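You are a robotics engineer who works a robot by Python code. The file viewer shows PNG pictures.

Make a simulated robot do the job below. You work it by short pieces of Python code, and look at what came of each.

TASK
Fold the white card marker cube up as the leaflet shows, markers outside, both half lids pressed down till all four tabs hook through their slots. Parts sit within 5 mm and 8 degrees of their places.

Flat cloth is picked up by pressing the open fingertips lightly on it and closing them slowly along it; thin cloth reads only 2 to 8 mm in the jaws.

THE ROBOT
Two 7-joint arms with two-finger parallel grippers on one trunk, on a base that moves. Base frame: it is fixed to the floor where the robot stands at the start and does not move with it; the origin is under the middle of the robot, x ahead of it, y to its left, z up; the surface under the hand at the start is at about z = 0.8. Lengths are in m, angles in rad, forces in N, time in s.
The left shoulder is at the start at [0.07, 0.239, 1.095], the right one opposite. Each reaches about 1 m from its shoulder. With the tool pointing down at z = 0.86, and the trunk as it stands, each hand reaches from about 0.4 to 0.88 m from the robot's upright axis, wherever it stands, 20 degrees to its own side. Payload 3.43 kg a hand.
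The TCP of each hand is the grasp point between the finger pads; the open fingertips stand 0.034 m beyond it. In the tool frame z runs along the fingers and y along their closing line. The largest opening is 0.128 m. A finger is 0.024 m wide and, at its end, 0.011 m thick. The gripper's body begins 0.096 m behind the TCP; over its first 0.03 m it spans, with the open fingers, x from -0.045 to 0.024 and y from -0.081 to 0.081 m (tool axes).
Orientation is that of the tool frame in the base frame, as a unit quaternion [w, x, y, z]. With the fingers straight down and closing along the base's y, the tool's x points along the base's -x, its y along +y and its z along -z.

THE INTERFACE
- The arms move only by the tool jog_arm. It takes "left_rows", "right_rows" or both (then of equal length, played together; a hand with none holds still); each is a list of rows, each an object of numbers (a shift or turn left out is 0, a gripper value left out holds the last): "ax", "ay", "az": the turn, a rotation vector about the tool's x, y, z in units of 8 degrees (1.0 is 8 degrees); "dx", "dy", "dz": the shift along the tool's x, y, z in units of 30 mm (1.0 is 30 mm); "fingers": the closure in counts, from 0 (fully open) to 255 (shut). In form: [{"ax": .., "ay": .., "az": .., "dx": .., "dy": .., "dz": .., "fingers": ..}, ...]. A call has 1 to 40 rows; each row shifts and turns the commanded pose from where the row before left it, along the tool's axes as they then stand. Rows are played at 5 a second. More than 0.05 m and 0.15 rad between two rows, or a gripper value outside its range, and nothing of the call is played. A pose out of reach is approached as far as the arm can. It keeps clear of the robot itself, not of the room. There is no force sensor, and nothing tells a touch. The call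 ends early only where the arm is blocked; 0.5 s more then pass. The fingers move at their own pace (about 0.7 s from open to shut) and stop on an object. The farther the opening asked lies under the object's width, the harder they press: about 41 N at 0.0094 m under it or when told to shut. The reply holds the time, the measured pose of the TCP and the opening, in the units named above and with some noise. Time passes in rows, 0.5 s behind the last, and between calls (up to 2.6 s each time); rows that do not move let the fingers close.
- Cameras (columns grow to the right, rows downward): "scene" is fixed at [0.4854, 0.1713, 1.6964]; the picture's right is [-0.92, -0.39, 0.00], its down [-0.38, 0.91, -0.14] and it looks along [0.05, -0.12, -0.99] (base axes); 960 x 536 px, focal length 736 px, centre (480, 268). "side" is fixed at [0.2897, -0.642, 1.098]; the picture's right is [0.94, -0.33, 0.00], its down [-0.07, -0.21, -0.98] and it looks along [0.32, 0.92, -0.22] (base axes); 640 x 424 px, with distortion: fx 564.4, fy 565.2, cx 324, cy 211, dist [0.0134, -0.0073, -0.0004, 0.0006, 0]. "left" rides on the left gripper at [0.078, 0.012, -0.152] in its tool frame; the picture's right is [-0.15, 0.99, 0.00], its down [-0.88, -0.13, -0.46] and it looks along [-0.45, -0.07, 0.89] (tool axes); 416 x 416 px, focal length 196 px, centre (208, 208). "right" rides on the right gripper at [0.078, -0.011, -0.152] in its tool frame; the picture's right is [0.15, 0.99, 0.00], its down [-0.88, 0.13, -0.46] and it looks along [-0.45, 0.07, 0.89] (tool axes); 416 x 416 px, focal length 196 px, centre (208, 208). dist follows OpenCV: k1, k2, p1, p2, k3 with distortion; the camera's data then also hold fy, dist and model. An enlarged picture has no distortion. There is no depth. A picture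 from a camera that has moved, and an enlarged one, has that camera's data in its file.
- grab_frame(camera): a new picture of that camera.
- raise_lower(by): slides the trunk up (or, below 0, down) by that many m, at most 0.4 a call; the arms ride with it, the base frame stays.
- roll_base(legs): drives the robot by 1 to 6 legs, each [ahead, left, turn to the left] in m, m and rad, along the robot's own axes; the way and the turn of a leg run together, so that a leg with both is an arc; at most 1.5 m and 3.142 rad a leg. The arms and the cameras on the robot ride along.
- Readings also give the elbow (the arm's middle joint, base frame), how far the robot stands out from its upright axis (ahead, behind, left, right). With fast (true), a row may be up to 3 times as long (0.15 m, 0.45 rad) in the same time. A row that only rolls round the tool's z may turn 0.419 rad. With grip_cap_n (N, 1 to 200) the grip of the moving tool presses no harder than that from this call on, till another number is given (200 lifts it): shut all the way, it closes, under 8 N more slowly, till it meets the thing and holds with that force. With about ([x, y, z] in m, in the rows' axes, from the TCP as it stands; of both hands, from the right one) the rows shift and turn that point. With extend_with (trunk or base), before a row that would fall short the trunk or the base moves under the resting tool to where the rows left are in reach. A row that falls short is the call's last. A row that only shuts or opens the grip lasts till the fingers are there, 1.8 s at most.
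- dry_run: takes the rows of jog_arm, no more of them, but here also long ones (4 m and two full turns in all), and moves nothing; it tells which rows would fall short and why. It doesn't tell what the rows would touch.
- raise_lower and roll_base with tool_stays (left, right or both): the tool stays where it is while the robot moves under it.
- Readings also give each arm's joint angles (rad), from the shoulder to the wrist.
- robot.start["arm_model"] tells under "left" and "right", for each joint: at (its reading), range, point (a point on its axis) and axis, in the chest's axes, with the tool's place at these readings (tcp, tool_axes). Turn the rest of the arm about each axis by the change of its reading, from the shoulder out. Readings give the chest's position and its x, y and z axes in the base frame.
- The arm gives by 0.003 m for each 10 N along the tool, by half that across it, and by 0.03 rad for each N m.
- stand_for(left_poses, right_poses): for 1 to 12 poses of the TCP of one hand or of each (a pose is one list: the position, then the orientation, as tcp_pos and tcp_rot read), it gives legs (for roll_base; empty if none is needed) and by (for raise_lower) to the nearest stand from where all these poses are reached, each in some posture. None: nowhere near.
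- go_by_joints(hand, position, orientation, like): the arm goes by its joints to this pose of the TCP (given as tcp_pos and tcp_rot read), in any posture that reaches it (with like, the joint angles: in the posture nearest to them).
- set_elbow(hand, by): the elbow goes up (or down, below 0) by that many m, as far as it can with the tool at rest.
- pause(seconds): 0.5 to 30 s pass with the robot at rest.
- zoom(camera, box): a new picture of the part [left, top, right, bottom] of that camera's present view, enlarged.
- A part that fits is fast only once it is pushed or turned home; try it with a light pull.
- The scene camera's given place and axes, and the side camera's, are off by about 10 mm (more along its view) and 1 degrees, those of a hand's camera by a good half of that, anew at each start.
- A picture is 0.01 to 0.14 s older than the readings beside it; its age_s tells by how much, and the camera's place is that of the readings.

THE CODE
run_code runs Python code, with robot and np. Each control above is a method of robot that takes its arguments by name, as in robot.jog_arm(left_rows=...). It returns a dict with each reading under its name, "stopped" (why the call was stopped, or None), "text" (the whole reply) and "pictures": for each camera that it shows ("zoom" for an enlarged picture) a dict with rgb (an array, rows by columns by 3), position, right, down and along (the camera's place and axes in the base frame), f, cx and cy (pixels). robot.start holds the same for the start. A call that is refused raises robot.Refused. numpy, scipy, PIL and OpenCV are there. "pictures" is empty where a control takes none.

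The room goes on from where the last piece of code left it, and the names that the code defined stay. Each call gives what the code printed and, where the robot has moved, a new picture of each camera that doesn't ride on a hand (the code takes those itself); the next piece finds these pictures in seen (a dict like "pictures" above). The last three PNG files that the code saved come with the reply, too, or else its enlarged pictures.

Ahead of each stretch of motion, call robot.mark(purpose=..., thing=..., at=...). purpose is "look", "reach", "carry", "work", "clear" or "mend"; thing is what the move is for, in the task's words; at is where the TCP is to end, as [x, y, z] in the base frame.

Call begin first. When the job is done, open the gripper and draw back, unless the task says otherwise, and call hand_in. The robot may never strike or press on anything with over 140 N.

Request:
begin()

```text
The code runs in /workdir/runs/start0.
time_s: 0.0
left_tcp_pos: [0.4568, 0.2529, 1.1388]
left_tcp_rot: [-0.001, -0.002, 1.0, 0.0]
left_width: 0.1281
left_joint angles: [1.943, 0.833, -1.213, 1.998, -1.037, 2.009, -1.806]
left_elbow: [0.3539, 0.5363, 1.2182]
right_tcp_pos: [0.4937, -0.1689, 1.1269]
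right_tcp_rot: [-0.002, 0.0, 1.0, 0.0]
right_width: 0.128
right_joint angles: [1.85, 0.614, -1.162, 1.902, -1.134, 2.009, -1.707]
right_elbow: [0.417, -0.4595, 1.2093]
trunk travel left (down, up): [-0.575, 0.365]
robot x, y, heading: [0.0017, -0.0027, 0.001]
stands out: [0.539, 0.299, 0.615, 0.541]
chest position: [0.0035, 0.0002, 1.0957]
chest axes: [[1.0, 0.0, -0.0039], [0.0, 1.0, -0.0004], [0.0039, 0.0004, 1.0]]
at 0 s; pictures: scene, side
```

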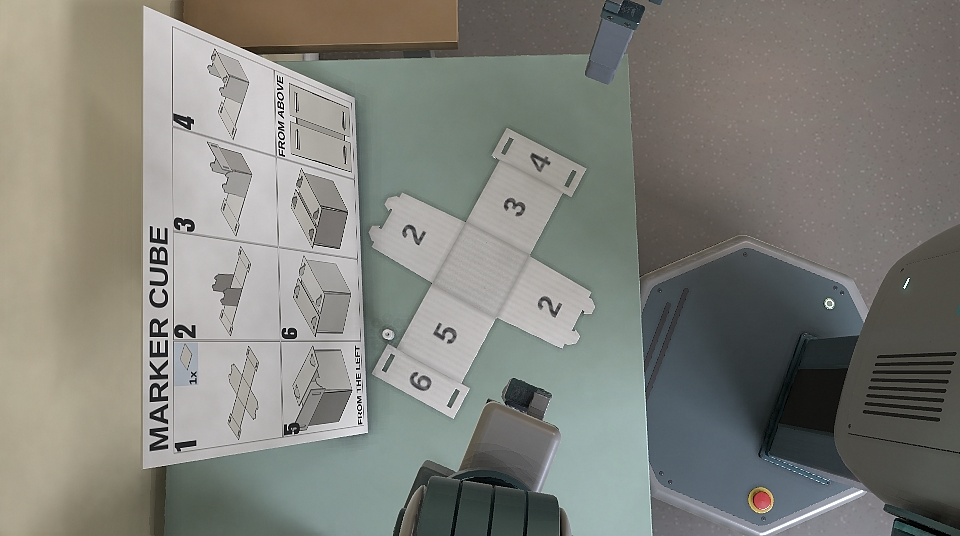

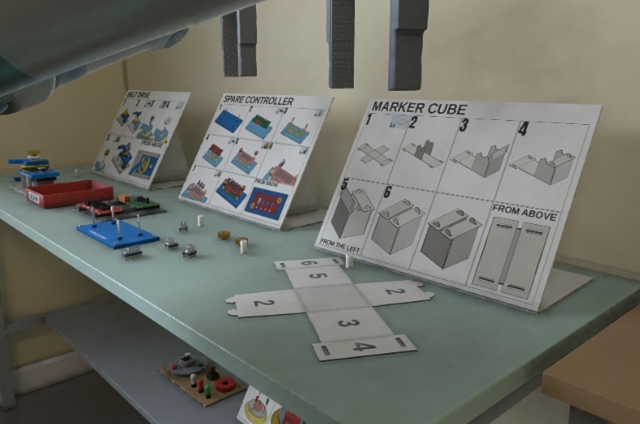

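```python
from PIL import Image
import os
print(robot.start.keys())
for k,v in robot.start.items():
    if k!='pictures': print(k, v)
def save(p,name,rot=0,scale=1):
    im=Image.fromarray(p['rgb'])
    if rot: im=im.rotate(rot,expand=True)
    if scale!=1: im=im.resize((int(im.width*scale),int(im.height*scale)),Image.LANCZOS)
    im.save(name)
r=robot.zoom(camera='side',box=[310,90,610,320])
print({k:v for k,v in r['pictures']['zoom'].items() if k!='rgb'}, r['pictures']['zoom']['rgb'].shape)
save(r['pictures']['zoom'],'a.png')
r=robot.zoom(camera='scene',box=[130,0,380,480])
save(r['pictures']['zoom'],'b.png',rot=-90)
r=robot.zoom(camera='scene',box=[350,110,620,430])
zc=r['pictures']['zoom']
save(zc,'c.png')
print({k:v for k,v in zc.items() if k!='rgb'}, zc['rgb'].shape)
```

```text
dict_keys(['stopped', 'text', 'time_s', 'left_tcp_pos', 'left_tcp_rot', 'left_width', 'left_joint angles', 'left_elbow', 'right_tcp_pos', 'right_tcp_rot', 'right_width', 'right_joint angles', 'right_elbow', 'trunk travel left (down, up)', 'robot x, y, heading', 'stands out', 'chest position', 'chest axes', 'pictures', 'arm_model'])
stopped None
text time_s: 0.0
left_tcp_pos: [0.4568, 0.2529, 1.1388]
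left_tcp_rot: [-0.001, -0.002, 1.0, 0.0]
left_width: 0.1281
left_joint angles: [1.943, 0.833, -1.213, 1.998, -1.037, 2.009, -1.806]
left_elbow: [0.3539, 0.5363, 1.2182]
right_tcp_pos: [0.4937, -0.1689, 1.1269]
right_tcp_rot: [-0.002, 0.0, 1.0, 0.0]
right_width: 0.128
right_joint angles: [1.85, 0.614, -1.162, 1.902, -1.134, 2.009, -1.707]
right_elbow: [0.417, -0.4595, 1.2093]
trunk travel left (down, up): [-0.575, 0.365]
robot x, y, heading: [0.0017, -0.0027, 0.001]
stands out: [0.539, 0.299, 0.615, 0.541]
chest position: [0.0035, 0.0002, 1.0957]
chest axes: [[1.0, 0.0, -0.0039], [0.0, 1.0, -0.0004], [0.0039, 0.0004, 1.0]]
time_s 0.0
left_tcp_pos [0.4568, 0.2529, 1.1388]
left_tcp_rot [-0.001, -0.002, 1.0, 0.0]
left_width 0.1281
left_joint angles [1.943, 0.833, -1.213, 1.998, -1.037, 2.009, -1.806]
left_elbow [0.3539, 0.5363, 1.2182]
right_tcp_pos [0.4937, -0.1689, 1.1269]
right_tcp_rot [-0.002, 0.0, 1.0, 0.0]
right_width 0.128
right_joint angles [1.85, 0.614, -1.162, 1.902, -1.134, 2.009, -1.707]
right_elbow [0.417, -0.4595, 1.2093]
trunk travel left (down, up) [-0.575, 0.365]
robot x, y, heading [0.0017, -0.0027, 0.001]
stands out [0.539, 0.299, 0.615, 0.541]
chest position [0.0035, 0.0002, 1.0957]
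chest axes [[1.0, 0.0, -0.0039], [0.0, 1.0, -0.0004], [0.0039, 0.0004, 1.0]]
arm_model {'left': {'at': [1.94342, 0.83217, -1.21231, 1.99858, -1.03673, 2.00922, -1.80589], 'range': [[-1.15192, 2.96706], [-0.40143, 2.56563], [-2.56563, 2.56563], [0.03491, 2.51327], [-2.86234, 2.86234], [-2.00713, 2.00713], [-3.00197, 3.00197]], 'point': [[0.0658, 0.1629, 0.0007], [0.0658, 0.239, 0.0007], [0.1462, 0.3341, 0.0325], [0.3508, 0.5352, 0.1258], [0.3989, 0.4538, 0.1868], [0.4467, 0.2522, 0.2843], [0.447, 0.2523, 0.2293]], 'axis': [[0.0, -1.0, -0.0004], [-0.3676, -0.0003, 0.93], [-0.6261, -0.7394, -0.2478], [0.5855, -0.2359, -0.7756], [-0.2089, 0.8805, -0.4256], [0.9723, 0.2338, 0.0065], [-0.0066, -0.0004, 1.0]], 'slides': [False, False, False, False, False, False, False], 'tcp': [0.4482, 0.2523, 0.0483], 'tool_axes': [[-1.0, -0.0009, -0.0066], [-0.0009, 1.0, 0.0004], [0.0066, 0.0004, -1.0]]}, 'right': {'at': [1.85005, 0.61453, -1.16309, 1.90311, -1.13481, 2.00905, -1.70676], 'range': [[-1.15192, 2.96706], [-0.40143, 2.56563], [-2.56563, 2.56563], [0.03491, 2.51327], [-2.86234, 2.86234], [-2.00713, 2.00713], [-3.00197, 3.00197]], 'point': [[0.0658, -0.1637, 0.0006], [0.0658, -0.2398, 0.0005], [0.1666, -0.3139, 0.0298], [0.4148, -0.4624, 0.1155], [0.4562, -0.3756, 0.174], [0.4836, -0.1703, 0.2714], [0.484, -0.1703, 0.2164]], 'axis': [[0.0, -1.0, -0.0004], [0.2794, 0.0003, -0.9602], [0.7845, -0.5766, 0.2281], [-0.476, -0.3242, 0.8175], [0.1198, 0.897, 0.4255], [-0.9908, 0.1355, -0.0066], [0.0067, 0.0003, -1.0]], 'slides': [False, False, False, False, False, False, False], 'tcp': [0.4852, -0.1702, 0.0354], 'tool_axes': [[-1.0, -0.0001, -0.0067], [-0.0001, 1.0, 0.0003], [0.0067, 0.0003, -1.0]]}}
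{'position': array([ 0.2897, -0.642 ,  1.098 ]), 'right': array([ 0.9432, -0.3321,  0.    ]), 'down': array([-0.073 , -0.2073, -0.9756]), 'along': array([ 0.324 ,  0.9202, -0.2197]), 'f': 1038.4, 'cx': 70.7, 'cy': 222.1, 'age_s': 0.038} (422, 640, 3)
{'position': array([0.4854, 0.1713, 1.6964]), 'right': array([-0.9229, -0.3851,  0.    ]), 'down': array([-0.3816,  0.9144, -0.1351]), 'along': array([ 0.052 , -0.1246, -0.9908]), 'f': 1233.3, 'cx': 471.6, 'cy': 264.6, 'age_s': 0.051} (536, 960, 3)
at 0 s; pictures: a.png, b.png, c.png
```

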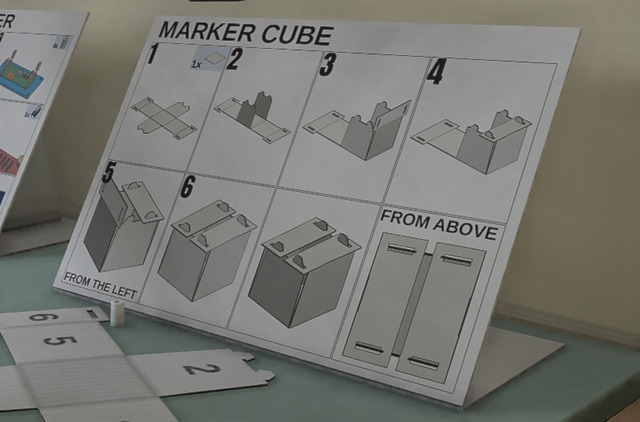

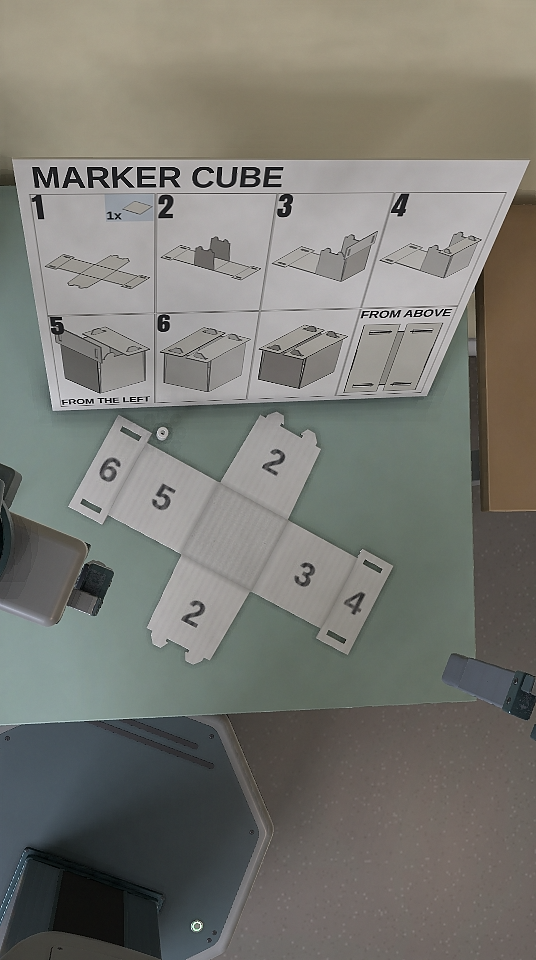

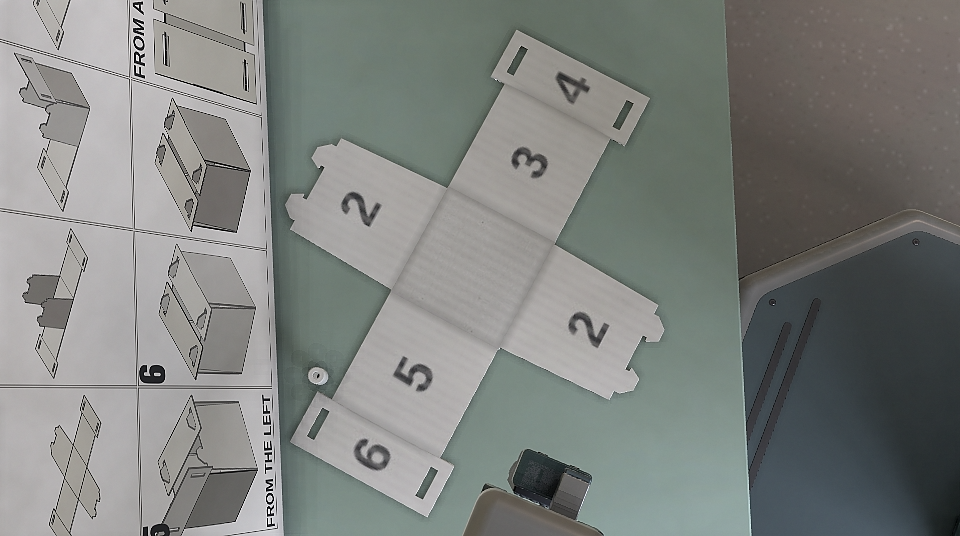

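```python
r=robot.zoom(camera='scene',box=[165,220,285,460])
save(r['pictures']['zoom'],'a.png',rot=-90)
r=robot.zoom(camera='scene',box=[165,20,285,245])
save(r['pictures']['zoom'],'b.png',rot=-90)
r=robot.zoom(camera='scene',box=[265,240,375,440])
save(r['pictures']['zoom'],'c.png',rot=-90)
```

```text
at 0 s; pictures: a.png, b.png, c.png
```

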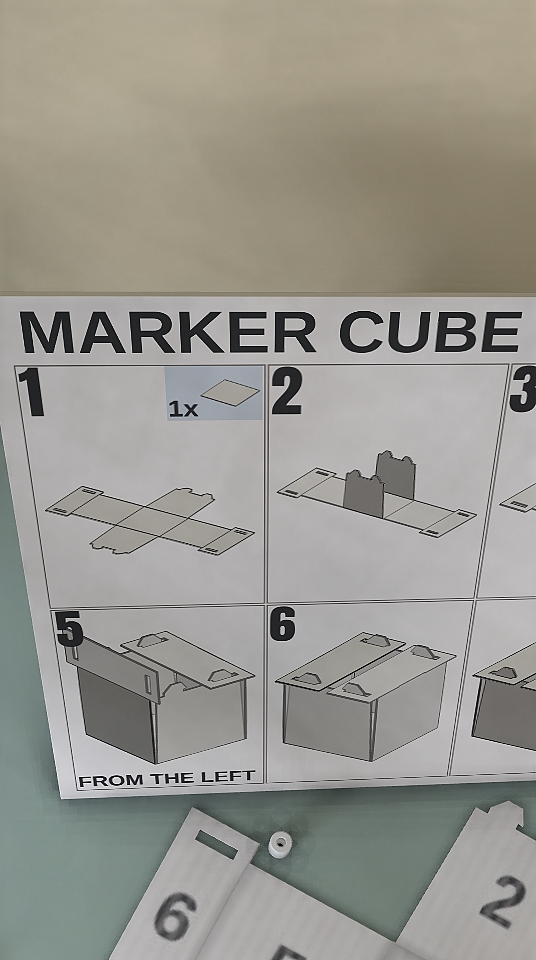

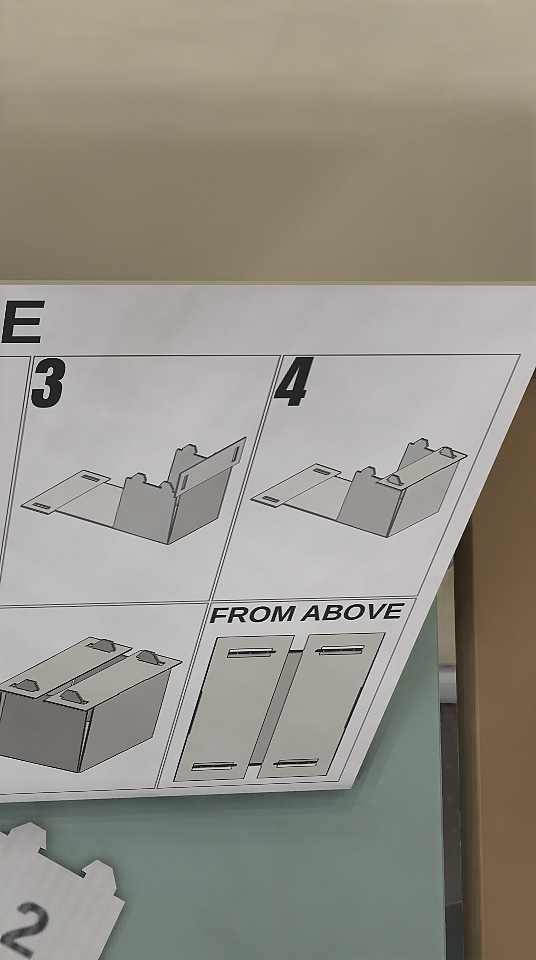

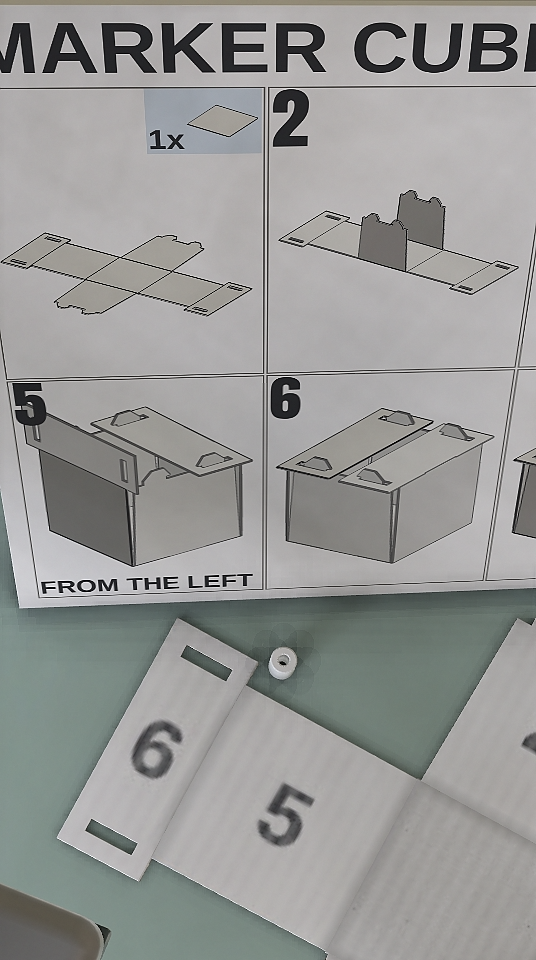

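```python
r=robot.zoom(camera='side',box=[325,175,435,260])
save(r['pictures']['zoom'],'a.png',scale=1.5)
r=robot.zoom(camera='side',box=[415,195,565,300])
save(r['pictures']['zoom'],'b.png',scale=1.5)
r=robot.zoom(camera='side',box=[440,120,590,210])
save(r['pictures']['zoom'],'c.png',scale=1.5)
```

```text
at 0 s; pictures: a.png, b.png, c.png
```

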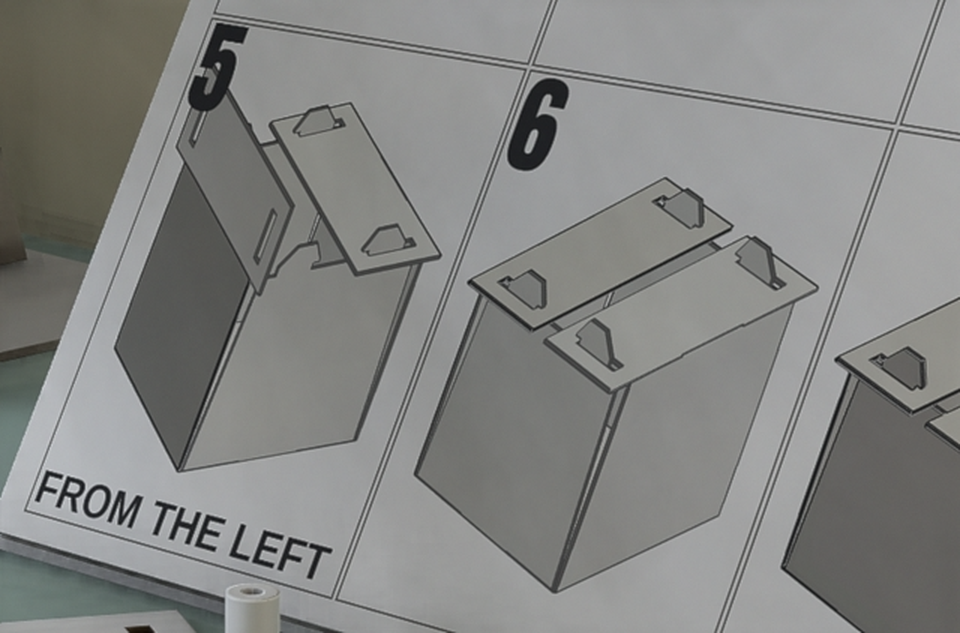

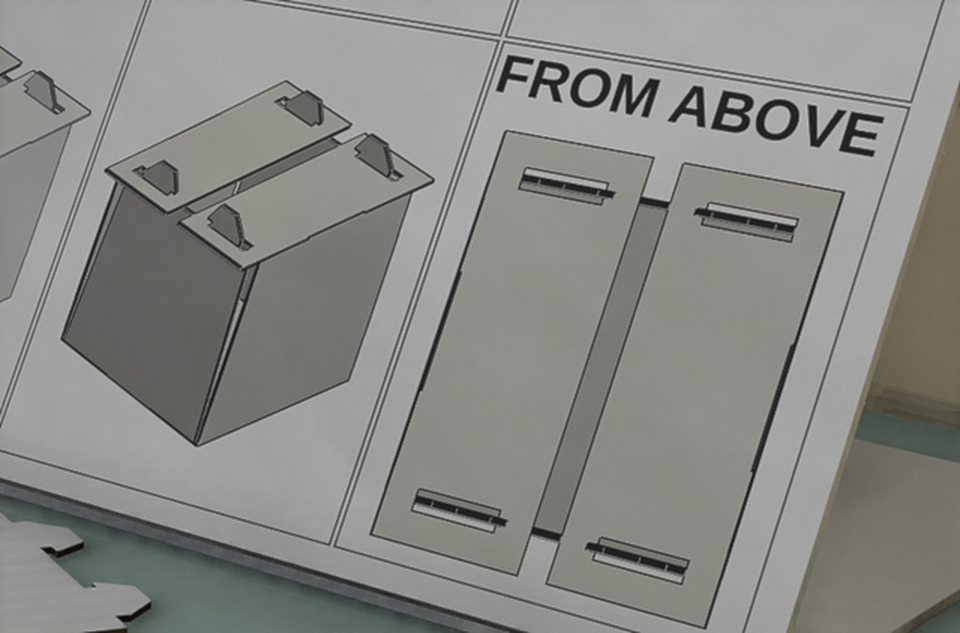

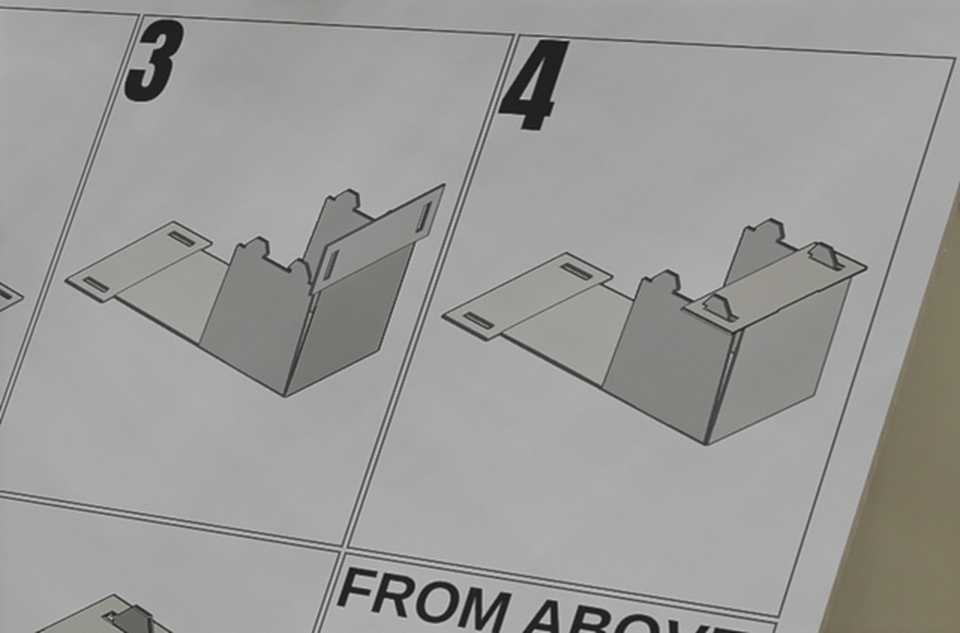

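```python
r=robot.zoom(camera='side',box=[215,245,445,375])
zs=r['pictures']['zoom']
save(zs,'a.png',scale=2)
r=robot.zoom(camera='side',box=[215,270,325,340])
save(r['pictures']['zoom'],'b.png',scale=1.5)
r=robot.zoom(camera='side',box=[305,300,425,370])
save(r['pictures']['zoom'],'c.png',scale=1.5)
```

```text
at 0 s; pictures: a.png, b.png, c.png
```

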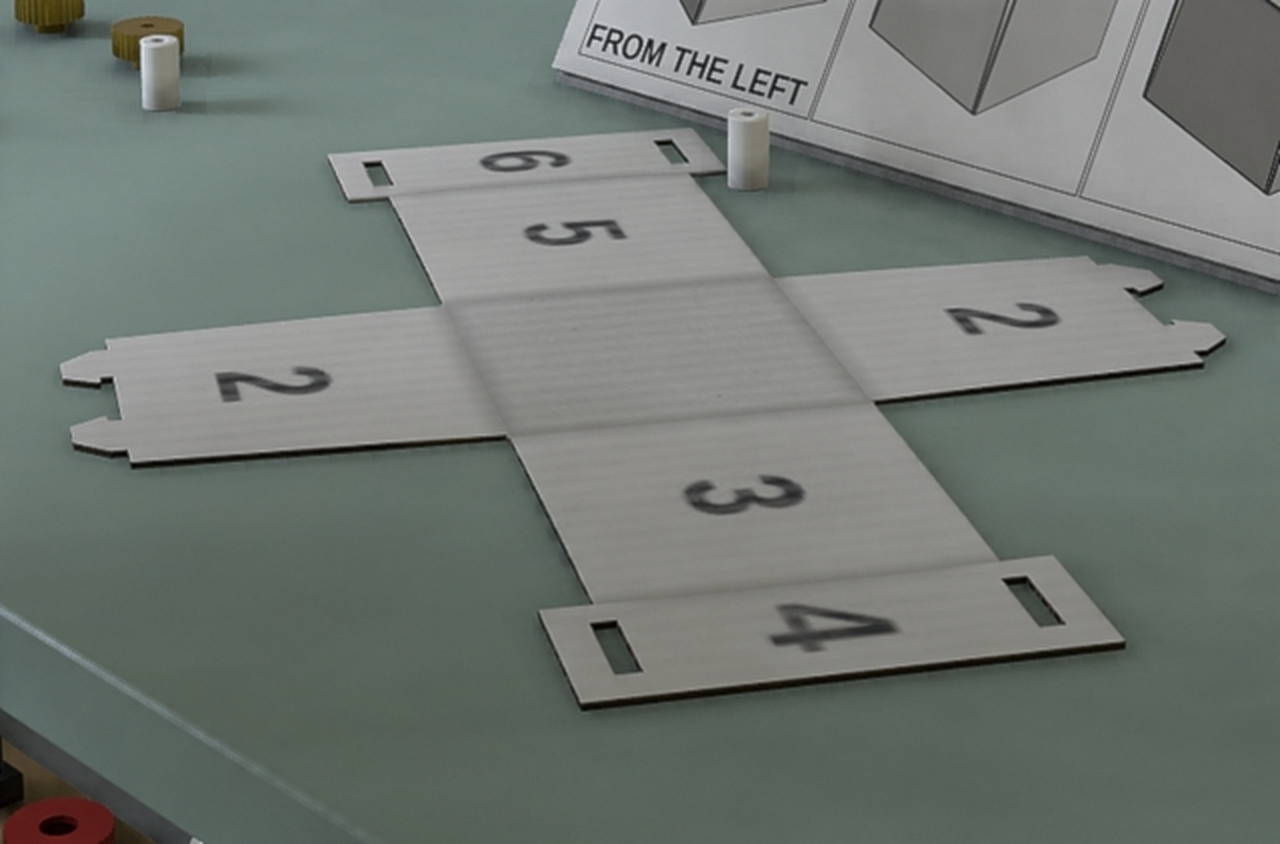

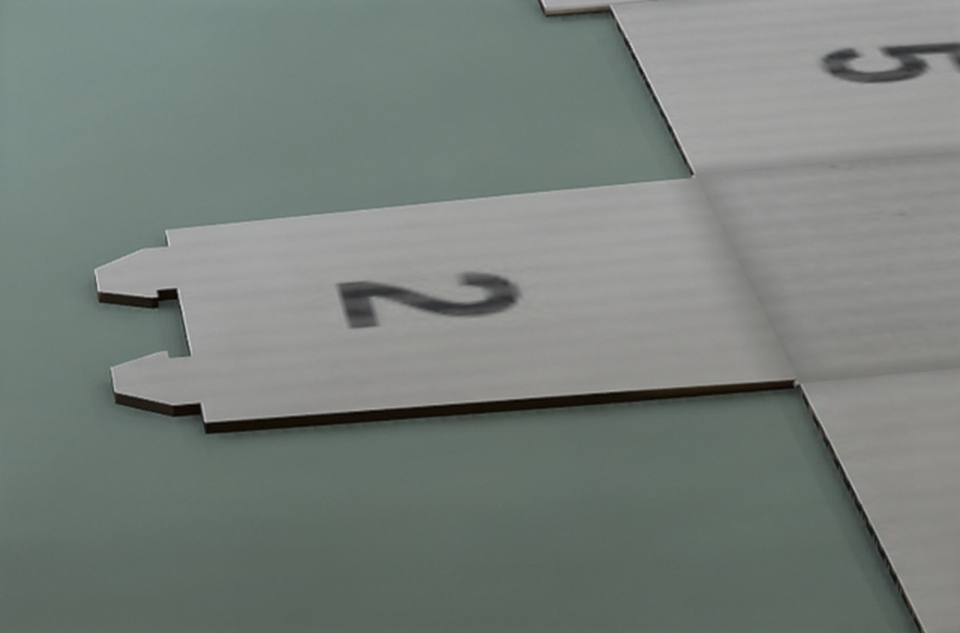

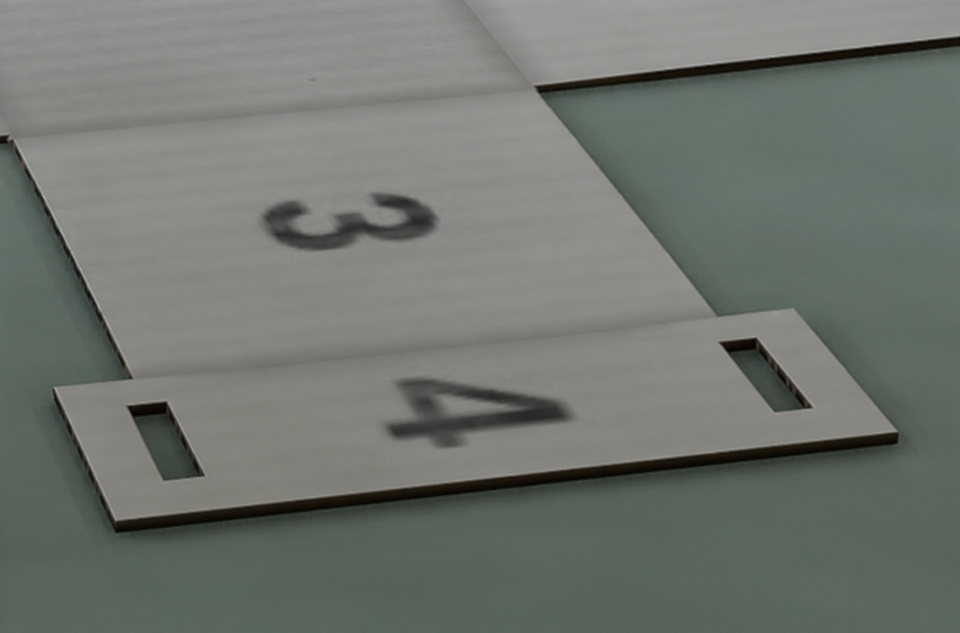

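```python
rl=robot.grab_frame(camera='left'); rr=robot.grab_frame(camera='right')
save(rl['pictures']['left'],'a.png',scale=2); save(rr['pictures']['right'],'b.png',scale=2)
for p in (rl['pictures']['left'],rr['pictures']['right']): print({k:v for k,v in p.items() if k!='rgb'})
r=robot.zoom(camera='side',box=[340,255,450,325])
save(r['pictures']['zoom'],'c.png',scale=1.5)
```

```text
{'position': array([0.3803, 0.2647, 1.2902]), 'right': array([ 0.1458,  0.9894, -0.002 ]), 'down': array([ 0.8813, -0.1289,  0.4548]), 'along': array([ 0.4497, -0.068 , -0.8906]), 'f': 195.6, 'cx': 208.0, 'cy': 208.0, 'age_s': 0.037}
{'position': array([ 0.4166, -0.1802,  1.2779]), 'right': array([-1.474e-01,  9.891e-01,  3.000e-04]), 'down': array([0.881 , 0.1312, 0.4547]), 'along': array([ 0.4497,  0.0673, -0.8907]), 'f': 195.6, 'cx': 208.0, 'cy': 208.0, 'age_s': 0.05}
at 0 s; pictures: a.png, b.png, c.png
```

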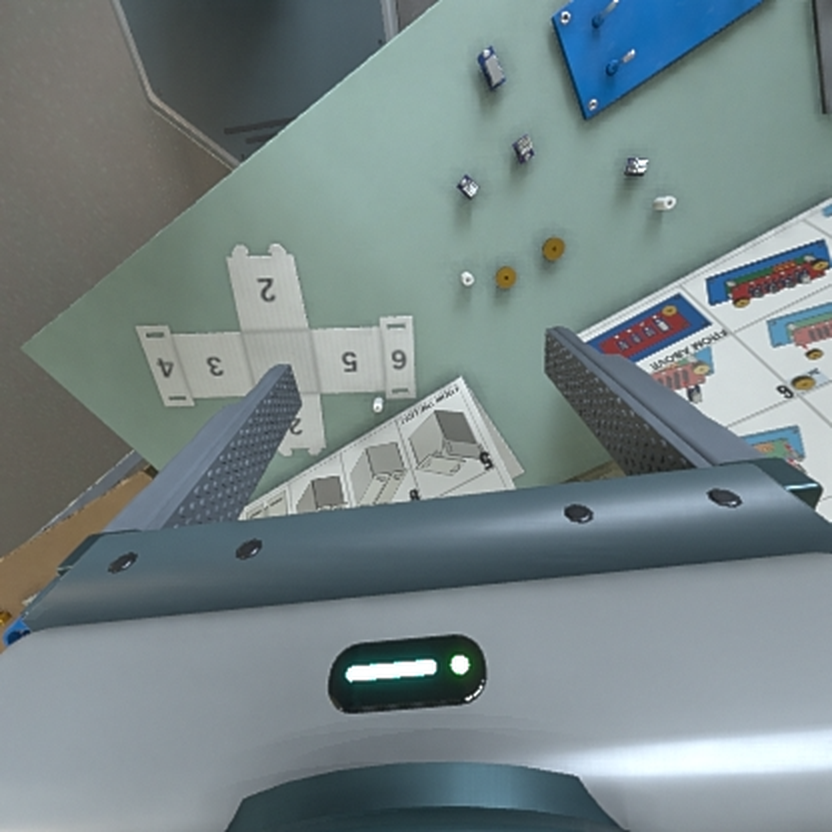

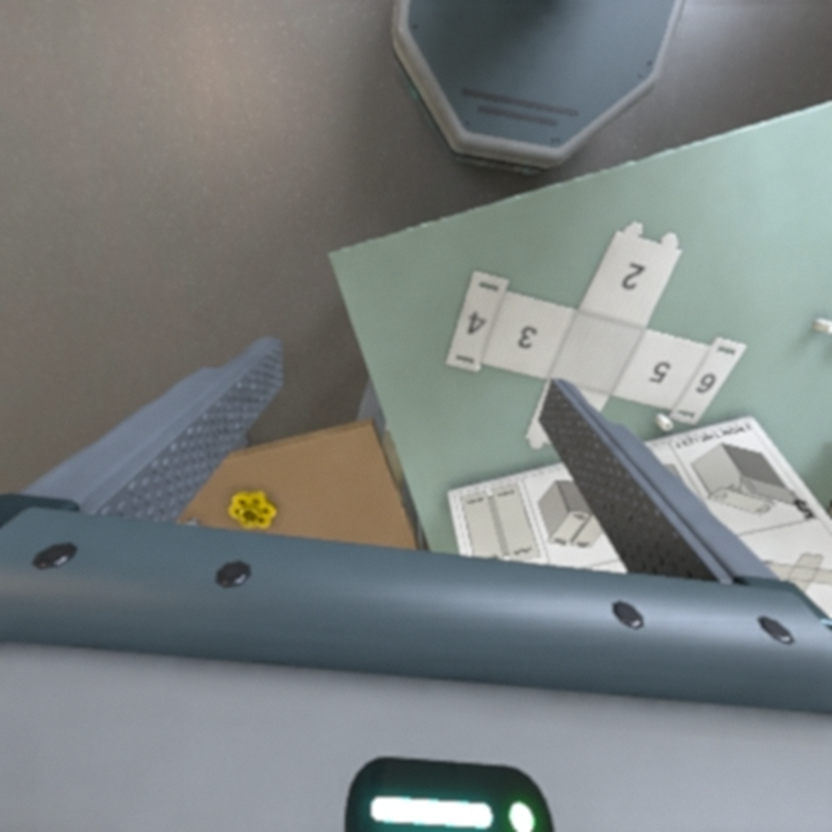

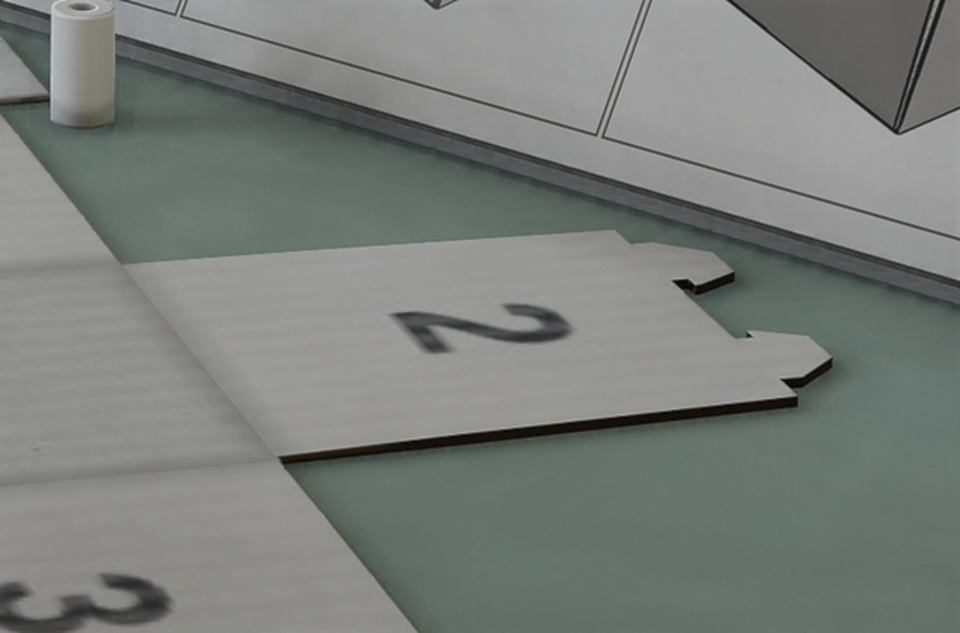

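```python
import cv2
def cam(p): return {k:(np.array(v) if k in('position','right','down','along') else v) for k,v in p.items()}
def ray(p,u,v):
    d=np.array(p['along'])+(u-p['cx'])/p['f']*np.array(p['right'])+(v-p['cy'])/p['f']*np.array(p['down'])
    return d/np.linalg.norm(d)
def onz(p,u,v,z):
    d=ray(p,u,v); o=np.array(p['position']); return o+d*(z-o[2])/d[2]
def proj(p,X):
    X=np.array(X)-np.array(p['position']); z=X@np.array(p['along'])
    return np.stack([p['cx']+p['f']*(X@np.array(p['right']))/z,p['cy']+p['f']*(X@np.array(p['down']))/z],-1)
def zoom(c,box): return robot.zoom(camera=c,box=[int(b) for b in box])['pictures']['zoom']
def ortho(p,z,x0,x1,y0,y1,res):
    # image up = +x, left = +y
    xs=np.arange(x1,x0,-res); ys=np.arange(y1,y0,-res)
    X,Y=np.meshgrid(xs,ys,indexing='ij')
    uv=proj(p,np.stack([X,Y,np.full_like(X,z)],-1)).astype(np.float32)
    return cv2.remap(p['rgb'],uv[...,0]-0.5,uv[...,1]-0.5,cv2.INTER_CUBIC)
zl=zoom('left',[55,105,225,240]); zr=zoom('right',[215,100,385,235])
save(zl,'a.png',scale=2); save(zr,'b.png',scale=2)
for p in (zl,zr): print({k:v for k,v in p.items() if k!='rgb'},p['rgb'].shape)
save(zc,'c.png',scale=1.5)
print(onz(zc,474,267,0.8))
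```

```text
{'position': array([0.3803, 0.2647, 1.2902]), 'right': array([ 0.1458,  0.9894, -0.002 ]), 'down': array([ 0.8813, -0.1289,  0.4548]), 'along': array([ 0.4497, -0.068 , -0.8906]), 'f': 478.6, 'cx': 374.4, 'cy': 294.9, 'age_s': 0.037} (416, 416, 3)
{'position': array([ 0.4166, -0.1802,  1.2779]), 'right': array([-1.474e-01,  9.891e-01,  3.000e-04]), 'down': array([0.881 , 0.1312, 0.4547]), 'along': array([ 0.4497,  0.0673, -0.8907]), 'f': 478.6, 'cx': -17.1, 'cy': 307.1, 'age_s': 0.05} (416, 416, 3)
[0.53013706 0.05953299 0.8       ]
at 0 s; pictures: a.png, b.png, c.png
```

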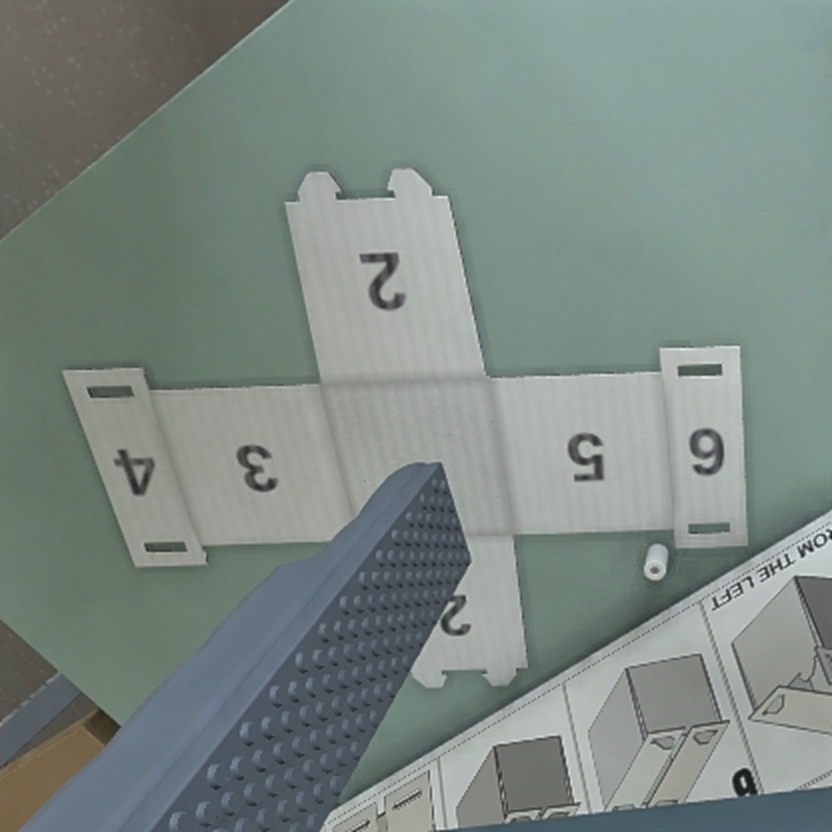

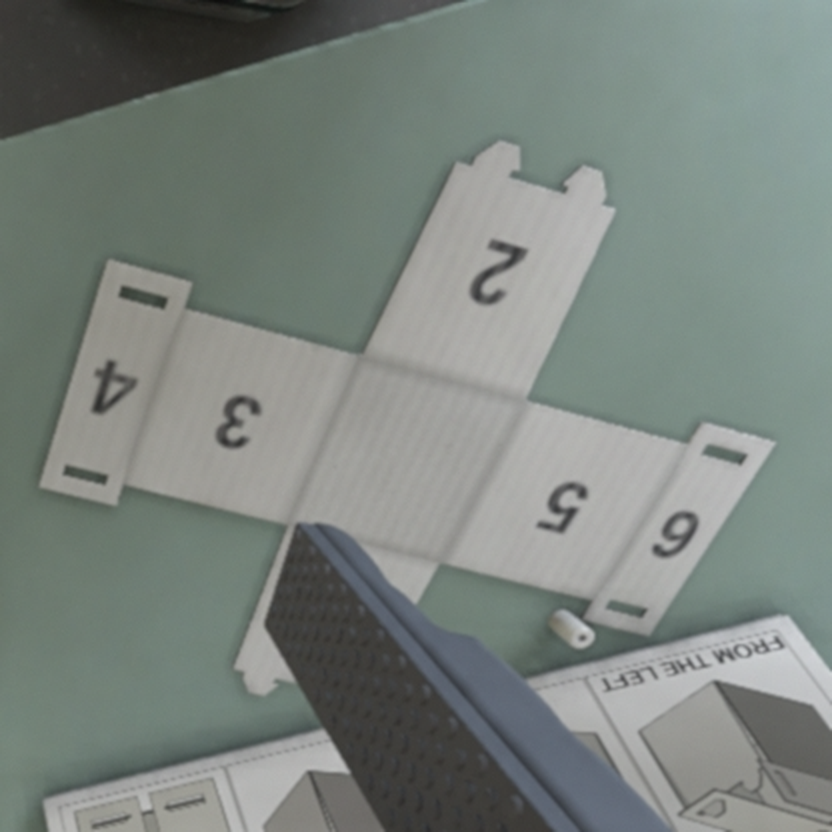

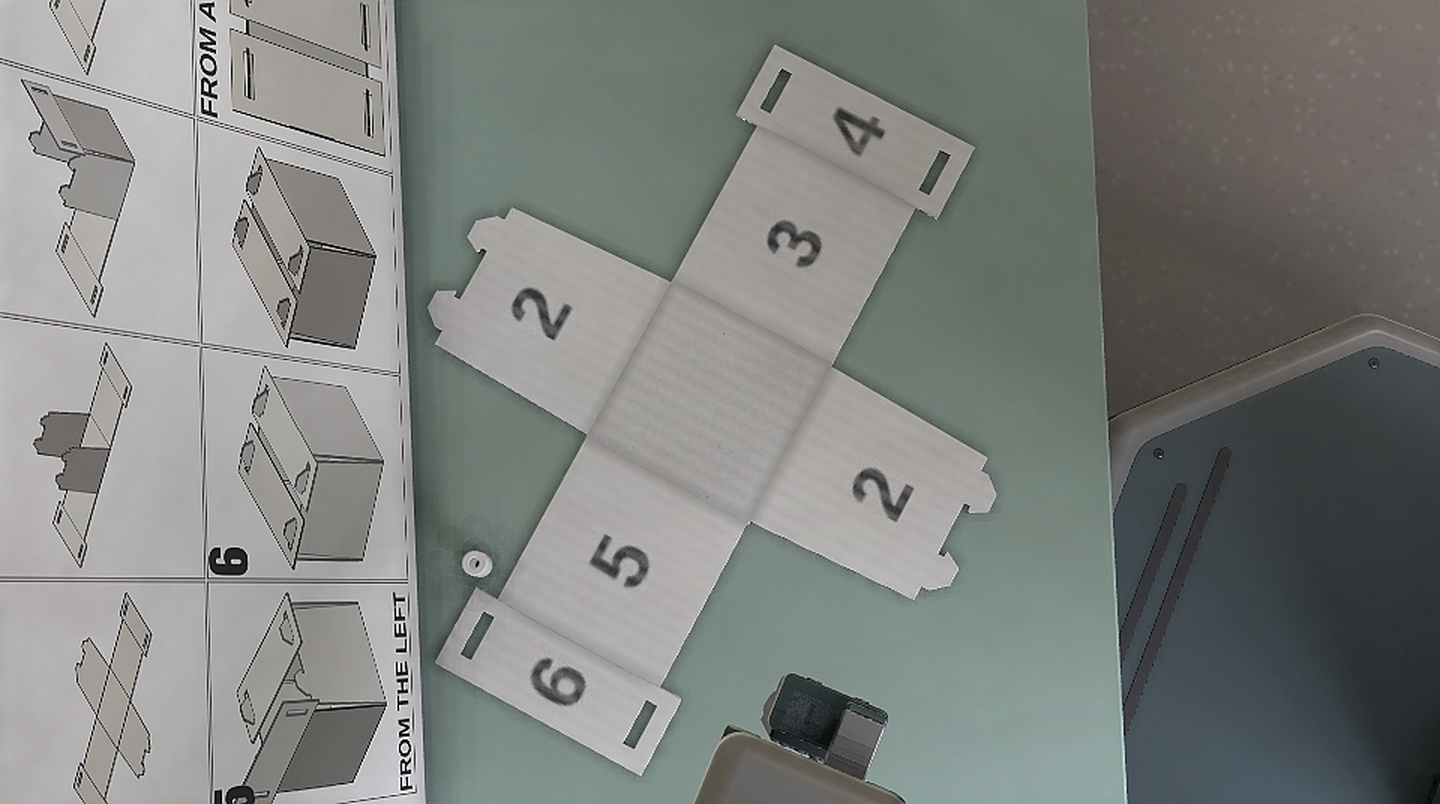

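```python
from scipy.optimize import least_squares
from scipy.spatial.transform import Rotation as Rot
obs={
'scene':(zc,1.5,dict(A=(975,147),B=(775,44),C=(641,775),D=(436,663),b3n=(833,366),b3f=(671,281),b5n=(750,522),b5f=(586,435),w3n=(988,459),w5n=(915,599),w3f=(513,208),w5f=(435,344))),
'side':(zs,2,dict(A=(581,705),B=(1125,642),C=(328,155),D=(693,128),b3n=(509,436),b3f=(874,400),b5n=(441,304),b5f=(773,278),w3n=(131,462),w5n=(106,339),w3f=(1203,361),w5f=(1088,256))),
'left':(zl,2,dict(A=(63,370),B=(135,566),C=(740,346),D=(747,546),b3n=(321,383),b5n=(485,377),b5f=(514,535),w3n=(285,202),w5n=(448,196),w5f=(527,667))),
'right':(zr,2,dict(A=(109,260),B=(40,487),C=(776,441),D=(649,634),b3n=(361,353),b5n=(528,402),b5f=(440,564),w3n=(457,162),w5n=(616,208),w3f=(234,668)))}
names=list(obs['scene'][2])
def corr(p,c):
    q=dict(p); R=Rot.from_rotvec(c[3:6]).as_matrix()
    q['position']=np.array(p['position'])+c[:3]
    for k in('right','down','along'): q[k]=R@np.array(p[k])
    return q
cams=list(obs)
def res(x):
    P=x[:36].reshape(12,3); C=x[36:].reshape(4,6); r=[]
    for i,c in enumerate(cams):
        p,s,o=obs[c]; q=corr(p,C[i])
        for n,uv in o.items():
            r+=list((proj(q,P[names.index(n)])-np.array(uv)/s)/0.6)
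        sg=(0.008,0.012) if i<2 else (0.004,0.007)
        r+=list(C[i,:3]/sg[0])+list(C[i,3:]/sg[1])
    # base is level
    zb=P[4:8,2]; r+=list((zb-zb.mean())/0.0002)
    r.append((P[0,2]+P[1,2]-P[2,2]-P[3,2])/0.002); r.append((P[8,2]+P[9,2]-P[10,2]-P[11,2])/0.002)
    return np.array(r)
x0=np.concatenate([np.array([onz(zc,*(np.array(obs['scene'][2][n])/1.5),0.8) for n in names]).ravel(),np.zeros(24)])
s=least_squares(res,x0)
P=s.x[:36].reshape(12,3); CC=s.x[36:].reshape(4,6)
print(s.cost); 
for n,p in zip(names,P): print(n,p.round(4))
print(CC.round(4))
cov=np.linalg.inv(s.jac.T@s.jac); print(np.sqrt(np.diag(cov))[12:15])
PP=dict(zip(names,P))
d=lambda a,b: round(np.linalg.norm(PP[a]-PP[b]),4)
print(d('A','B'),d('C','D'),d('A','C'),d('b3n','b3f'),d('b5n','b5f'),d('b3n','b5n'),d('b3f','b5f'),d('b3n','w3n'),d('b5f','w5f'),d('w3n','w5n'))
```

```text
21.289094906464836
A [ 0.461  -0.1075  0.8028]
B [ 0.5737 -0.1193  0.8031]
C [0.4971 0.2413 0.8026]
D [0.6097 0.2294 0.8026]
b3n [0.486  0.0221 0.8028]
b3f [0.5761 0.0131 0.8029]
b5n [0.4948 0.1092 0.803 ]
b5f [0.5849 0.0999 0.8028]
w3n [0.3989 0.0361 0.803 ]
w5n [0.407  0.1136 0.8032]
w3f [0.6634 0.0084 0.8032]
w5f [0.6718 0.0863 0.8029]
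[[-0.0004  0.0002  0.008   0.0024 -0.0063 -0.0067]
 [-0.0055  0.0018  0.0038 -0.0077  0.005   0.0082]
 [ 0.0017 -0.0017  0.0046 -0.0007 -0.0108  0.0073]
 [-0.0003  0.0012 -0.0075 -0.0035  0.0008 -0.0036]]
[0.00318996 0.00295238 0.00512672]
0.1133 0.1132 0.3506 0.0906 0.0906 0.0875 0.0873 0.0881 0.0879 0.0779
at 0 s; pictures: none, as the robot has not moved
```

```python
CAMC={c:CC[i] for i,c in enumerate(cams)}
ctr=P[4:8].mean(0); ey=(PP['C']+PP['D']-PP['A']-PP['B']); ey[2]=0; ey/=np.linalg.norm(ey); ex=np.array([ey[1],-ey[0],0])
print(ctr,ex,ey,np.degrees(np.arctan2(ex[1],ex[0])))
from PIL import ImageDraw
def ortho2(p,o,ex,ey,u0,u1,v0,v1,res,grid=0.01):
    us=np.arange(u1,u0,-res); vs=np.arange(v1,v0,-res)
    U,V=np.meshgrid(us,vs,indexing='ij')
    X=o+U[...,None]*ex+V[...,None]*ey
    uv=proj(p,X).astype(np.float32)
    im=Image.fromarray(cv2.remap(p['rgb'],uv[...,0]-0.5,uv[...,1]-0.5,cv2.INTER_CUBIC))
    d=ImageDraw.Draw(im,'RGBA')
    if grid:
        for u in np.arange(np.ceil(u0/grid)*grid,u1,grid):
            r=(u1-u)/res; d.line([(0,r),(im.width,r)],fill=(255,0,0,60)); d.text((2,r),'%d'%round(u*1000),fill=(255,255,0,255))
        for v in np.arange(np.ceil(v0/grid)*grid,v1,grid):
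            c=(v1-v)/res; d.line([(c,0),(c,im.height)],fill=(255,0,0,60)); d.text((c+2,2),'%d'%round(v*1000),fill=(255,255,0,255))
    return im
ortho2(corr(zc,CAMC['scene']),ctr,ex,ey,-0.2,0.22,-0.25,0.25,0.0004,0.02).save('a.png')
z1=corr(zoom('scene',[520,265,620,355]),CAMC['scene'])
ortho2(z1,ctr,ex,ey,-0.16,-0.11,-0.05,0.05,0.0001,0.005).save('b.png')
z2=corr(zoom('scene',[490,120,600,210]),CAMC['scene'])
ortho2(z2,ctr,ex,ey,-0.065,0.065,-0.185,-0.115,0.00013,0.005).save('c.png')
```

```text
[0.53543622 0.06106592 0.80287013] [ 0.99468312 -0.10298293  0.        ] [0.10298293 0.99468312 0.        ] -5.910967173601
at 0 s; pictures: a.png, b.png, c.png
```

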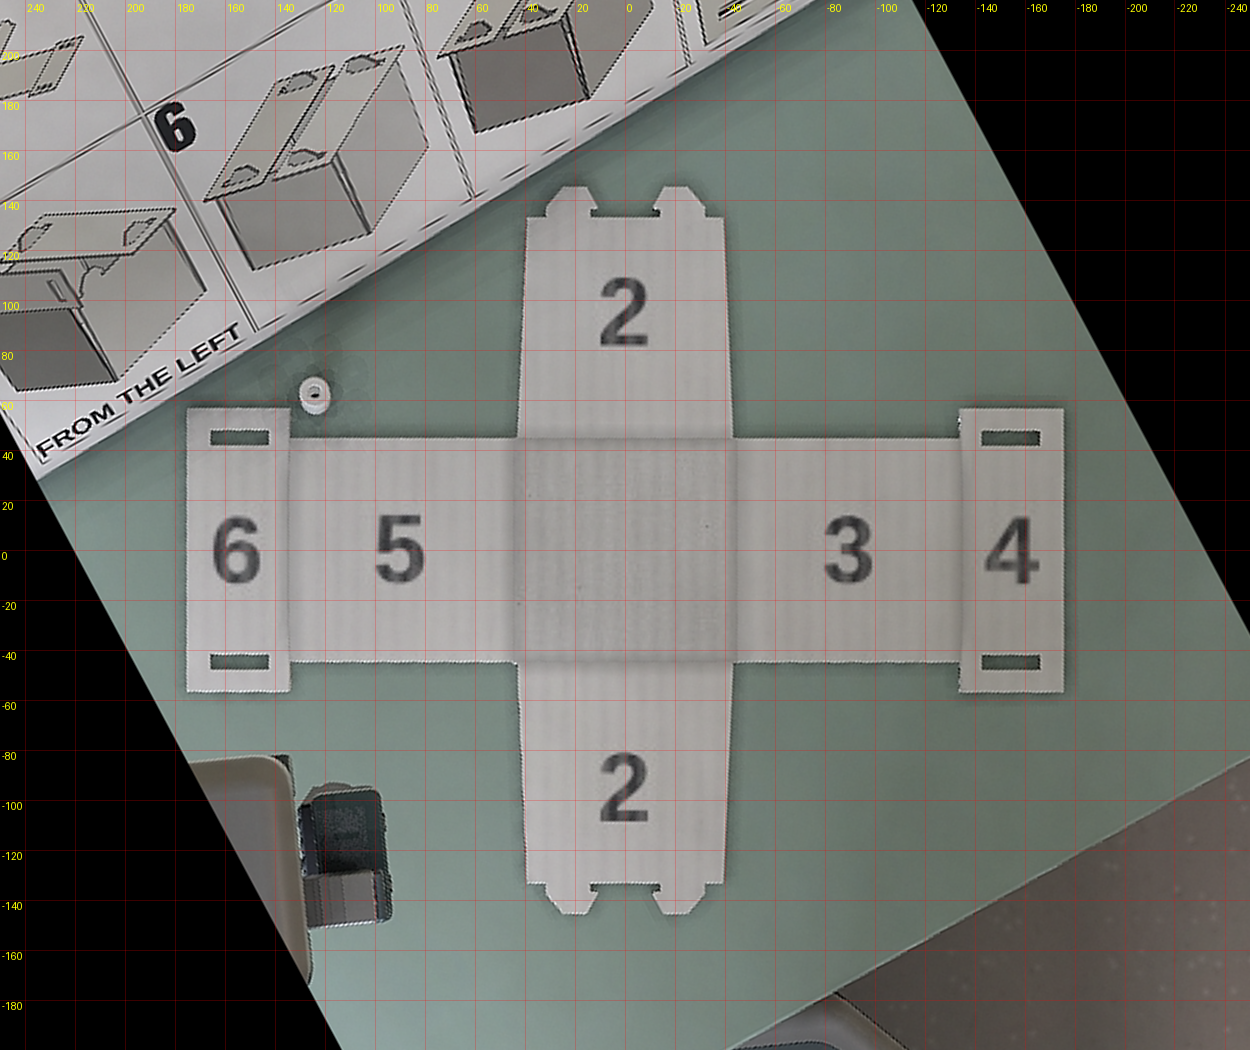

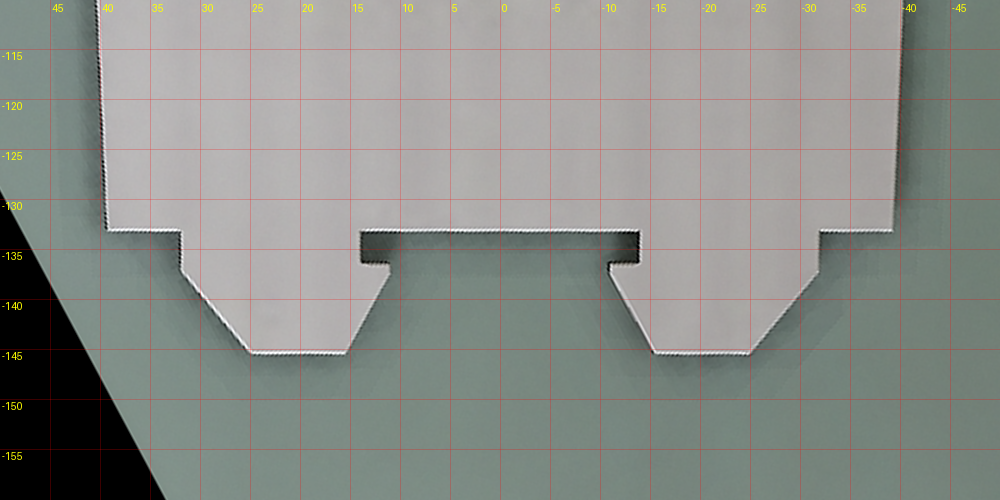

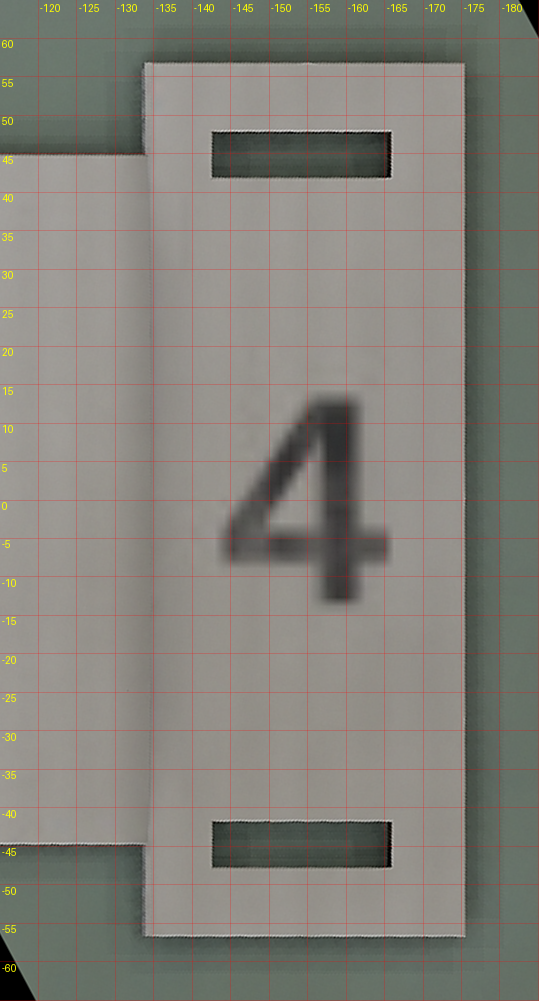

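```python
f1=zoom('side',[320,20,430,100]); save(f1,'a.png',scale=2)
f2=zoom('side',[190,0,300,85]); save(f2,'b.png',scale=2)
f3=zoom('scene',[560,0,680,95]); save(f3,'c.png',scale=1.3)
def Rq(q): return Rot.from_quat([q[1],q[2],q[3],q[0]]).as_matrix()
S=robot.start
for h,f in(('right',f1),('left',f2),('right',f3)):
    R=Rq(S[h+'_tcp_rot']); t=np.array(S[h+'_tcp_pos'])
    c='scene' if f is f3 else 'side'; sc=1.3 if f is f3 else 2
    for sy in(-1,1):
        print(h,c,sy,[ (proj(corr(f,CAMC[c]),t+R@np.array([sx*0.012,sy*yy,0.034]))*sc).round(0).tolist() for sx in(-1,1) for yy in(0.064,0.075)])
```

```text
right side -1 [[1135.0, 735.0], [1208.0, 738.0], [844.0, 736.0], [911.0, 739.0]]
right side 1 [[479.0, 711.0], [435.0, 709.0], [240.0, 712.0], [200.0, 710.0]]
left side -1 [[782.0, 758.0], [799.0, 757.0], [619.0, 758.0], [634.0, 757.0]]
left side 1 [[611.0, 761.0], [598.0, 761.0], [467.0, 761.0], [456.0, 761.0]]
right scene -1 [[735.0, -468.0], [767.0, -546.0], [921.0, -400.0], [952.0, -478.0]]
right scene 1 [[354.0, 462.0], [321.0, 544.0], [544.0, 534.0], [510.0, 616.0]]
at 0 s; pictures: a.png, b.png, c.png
```

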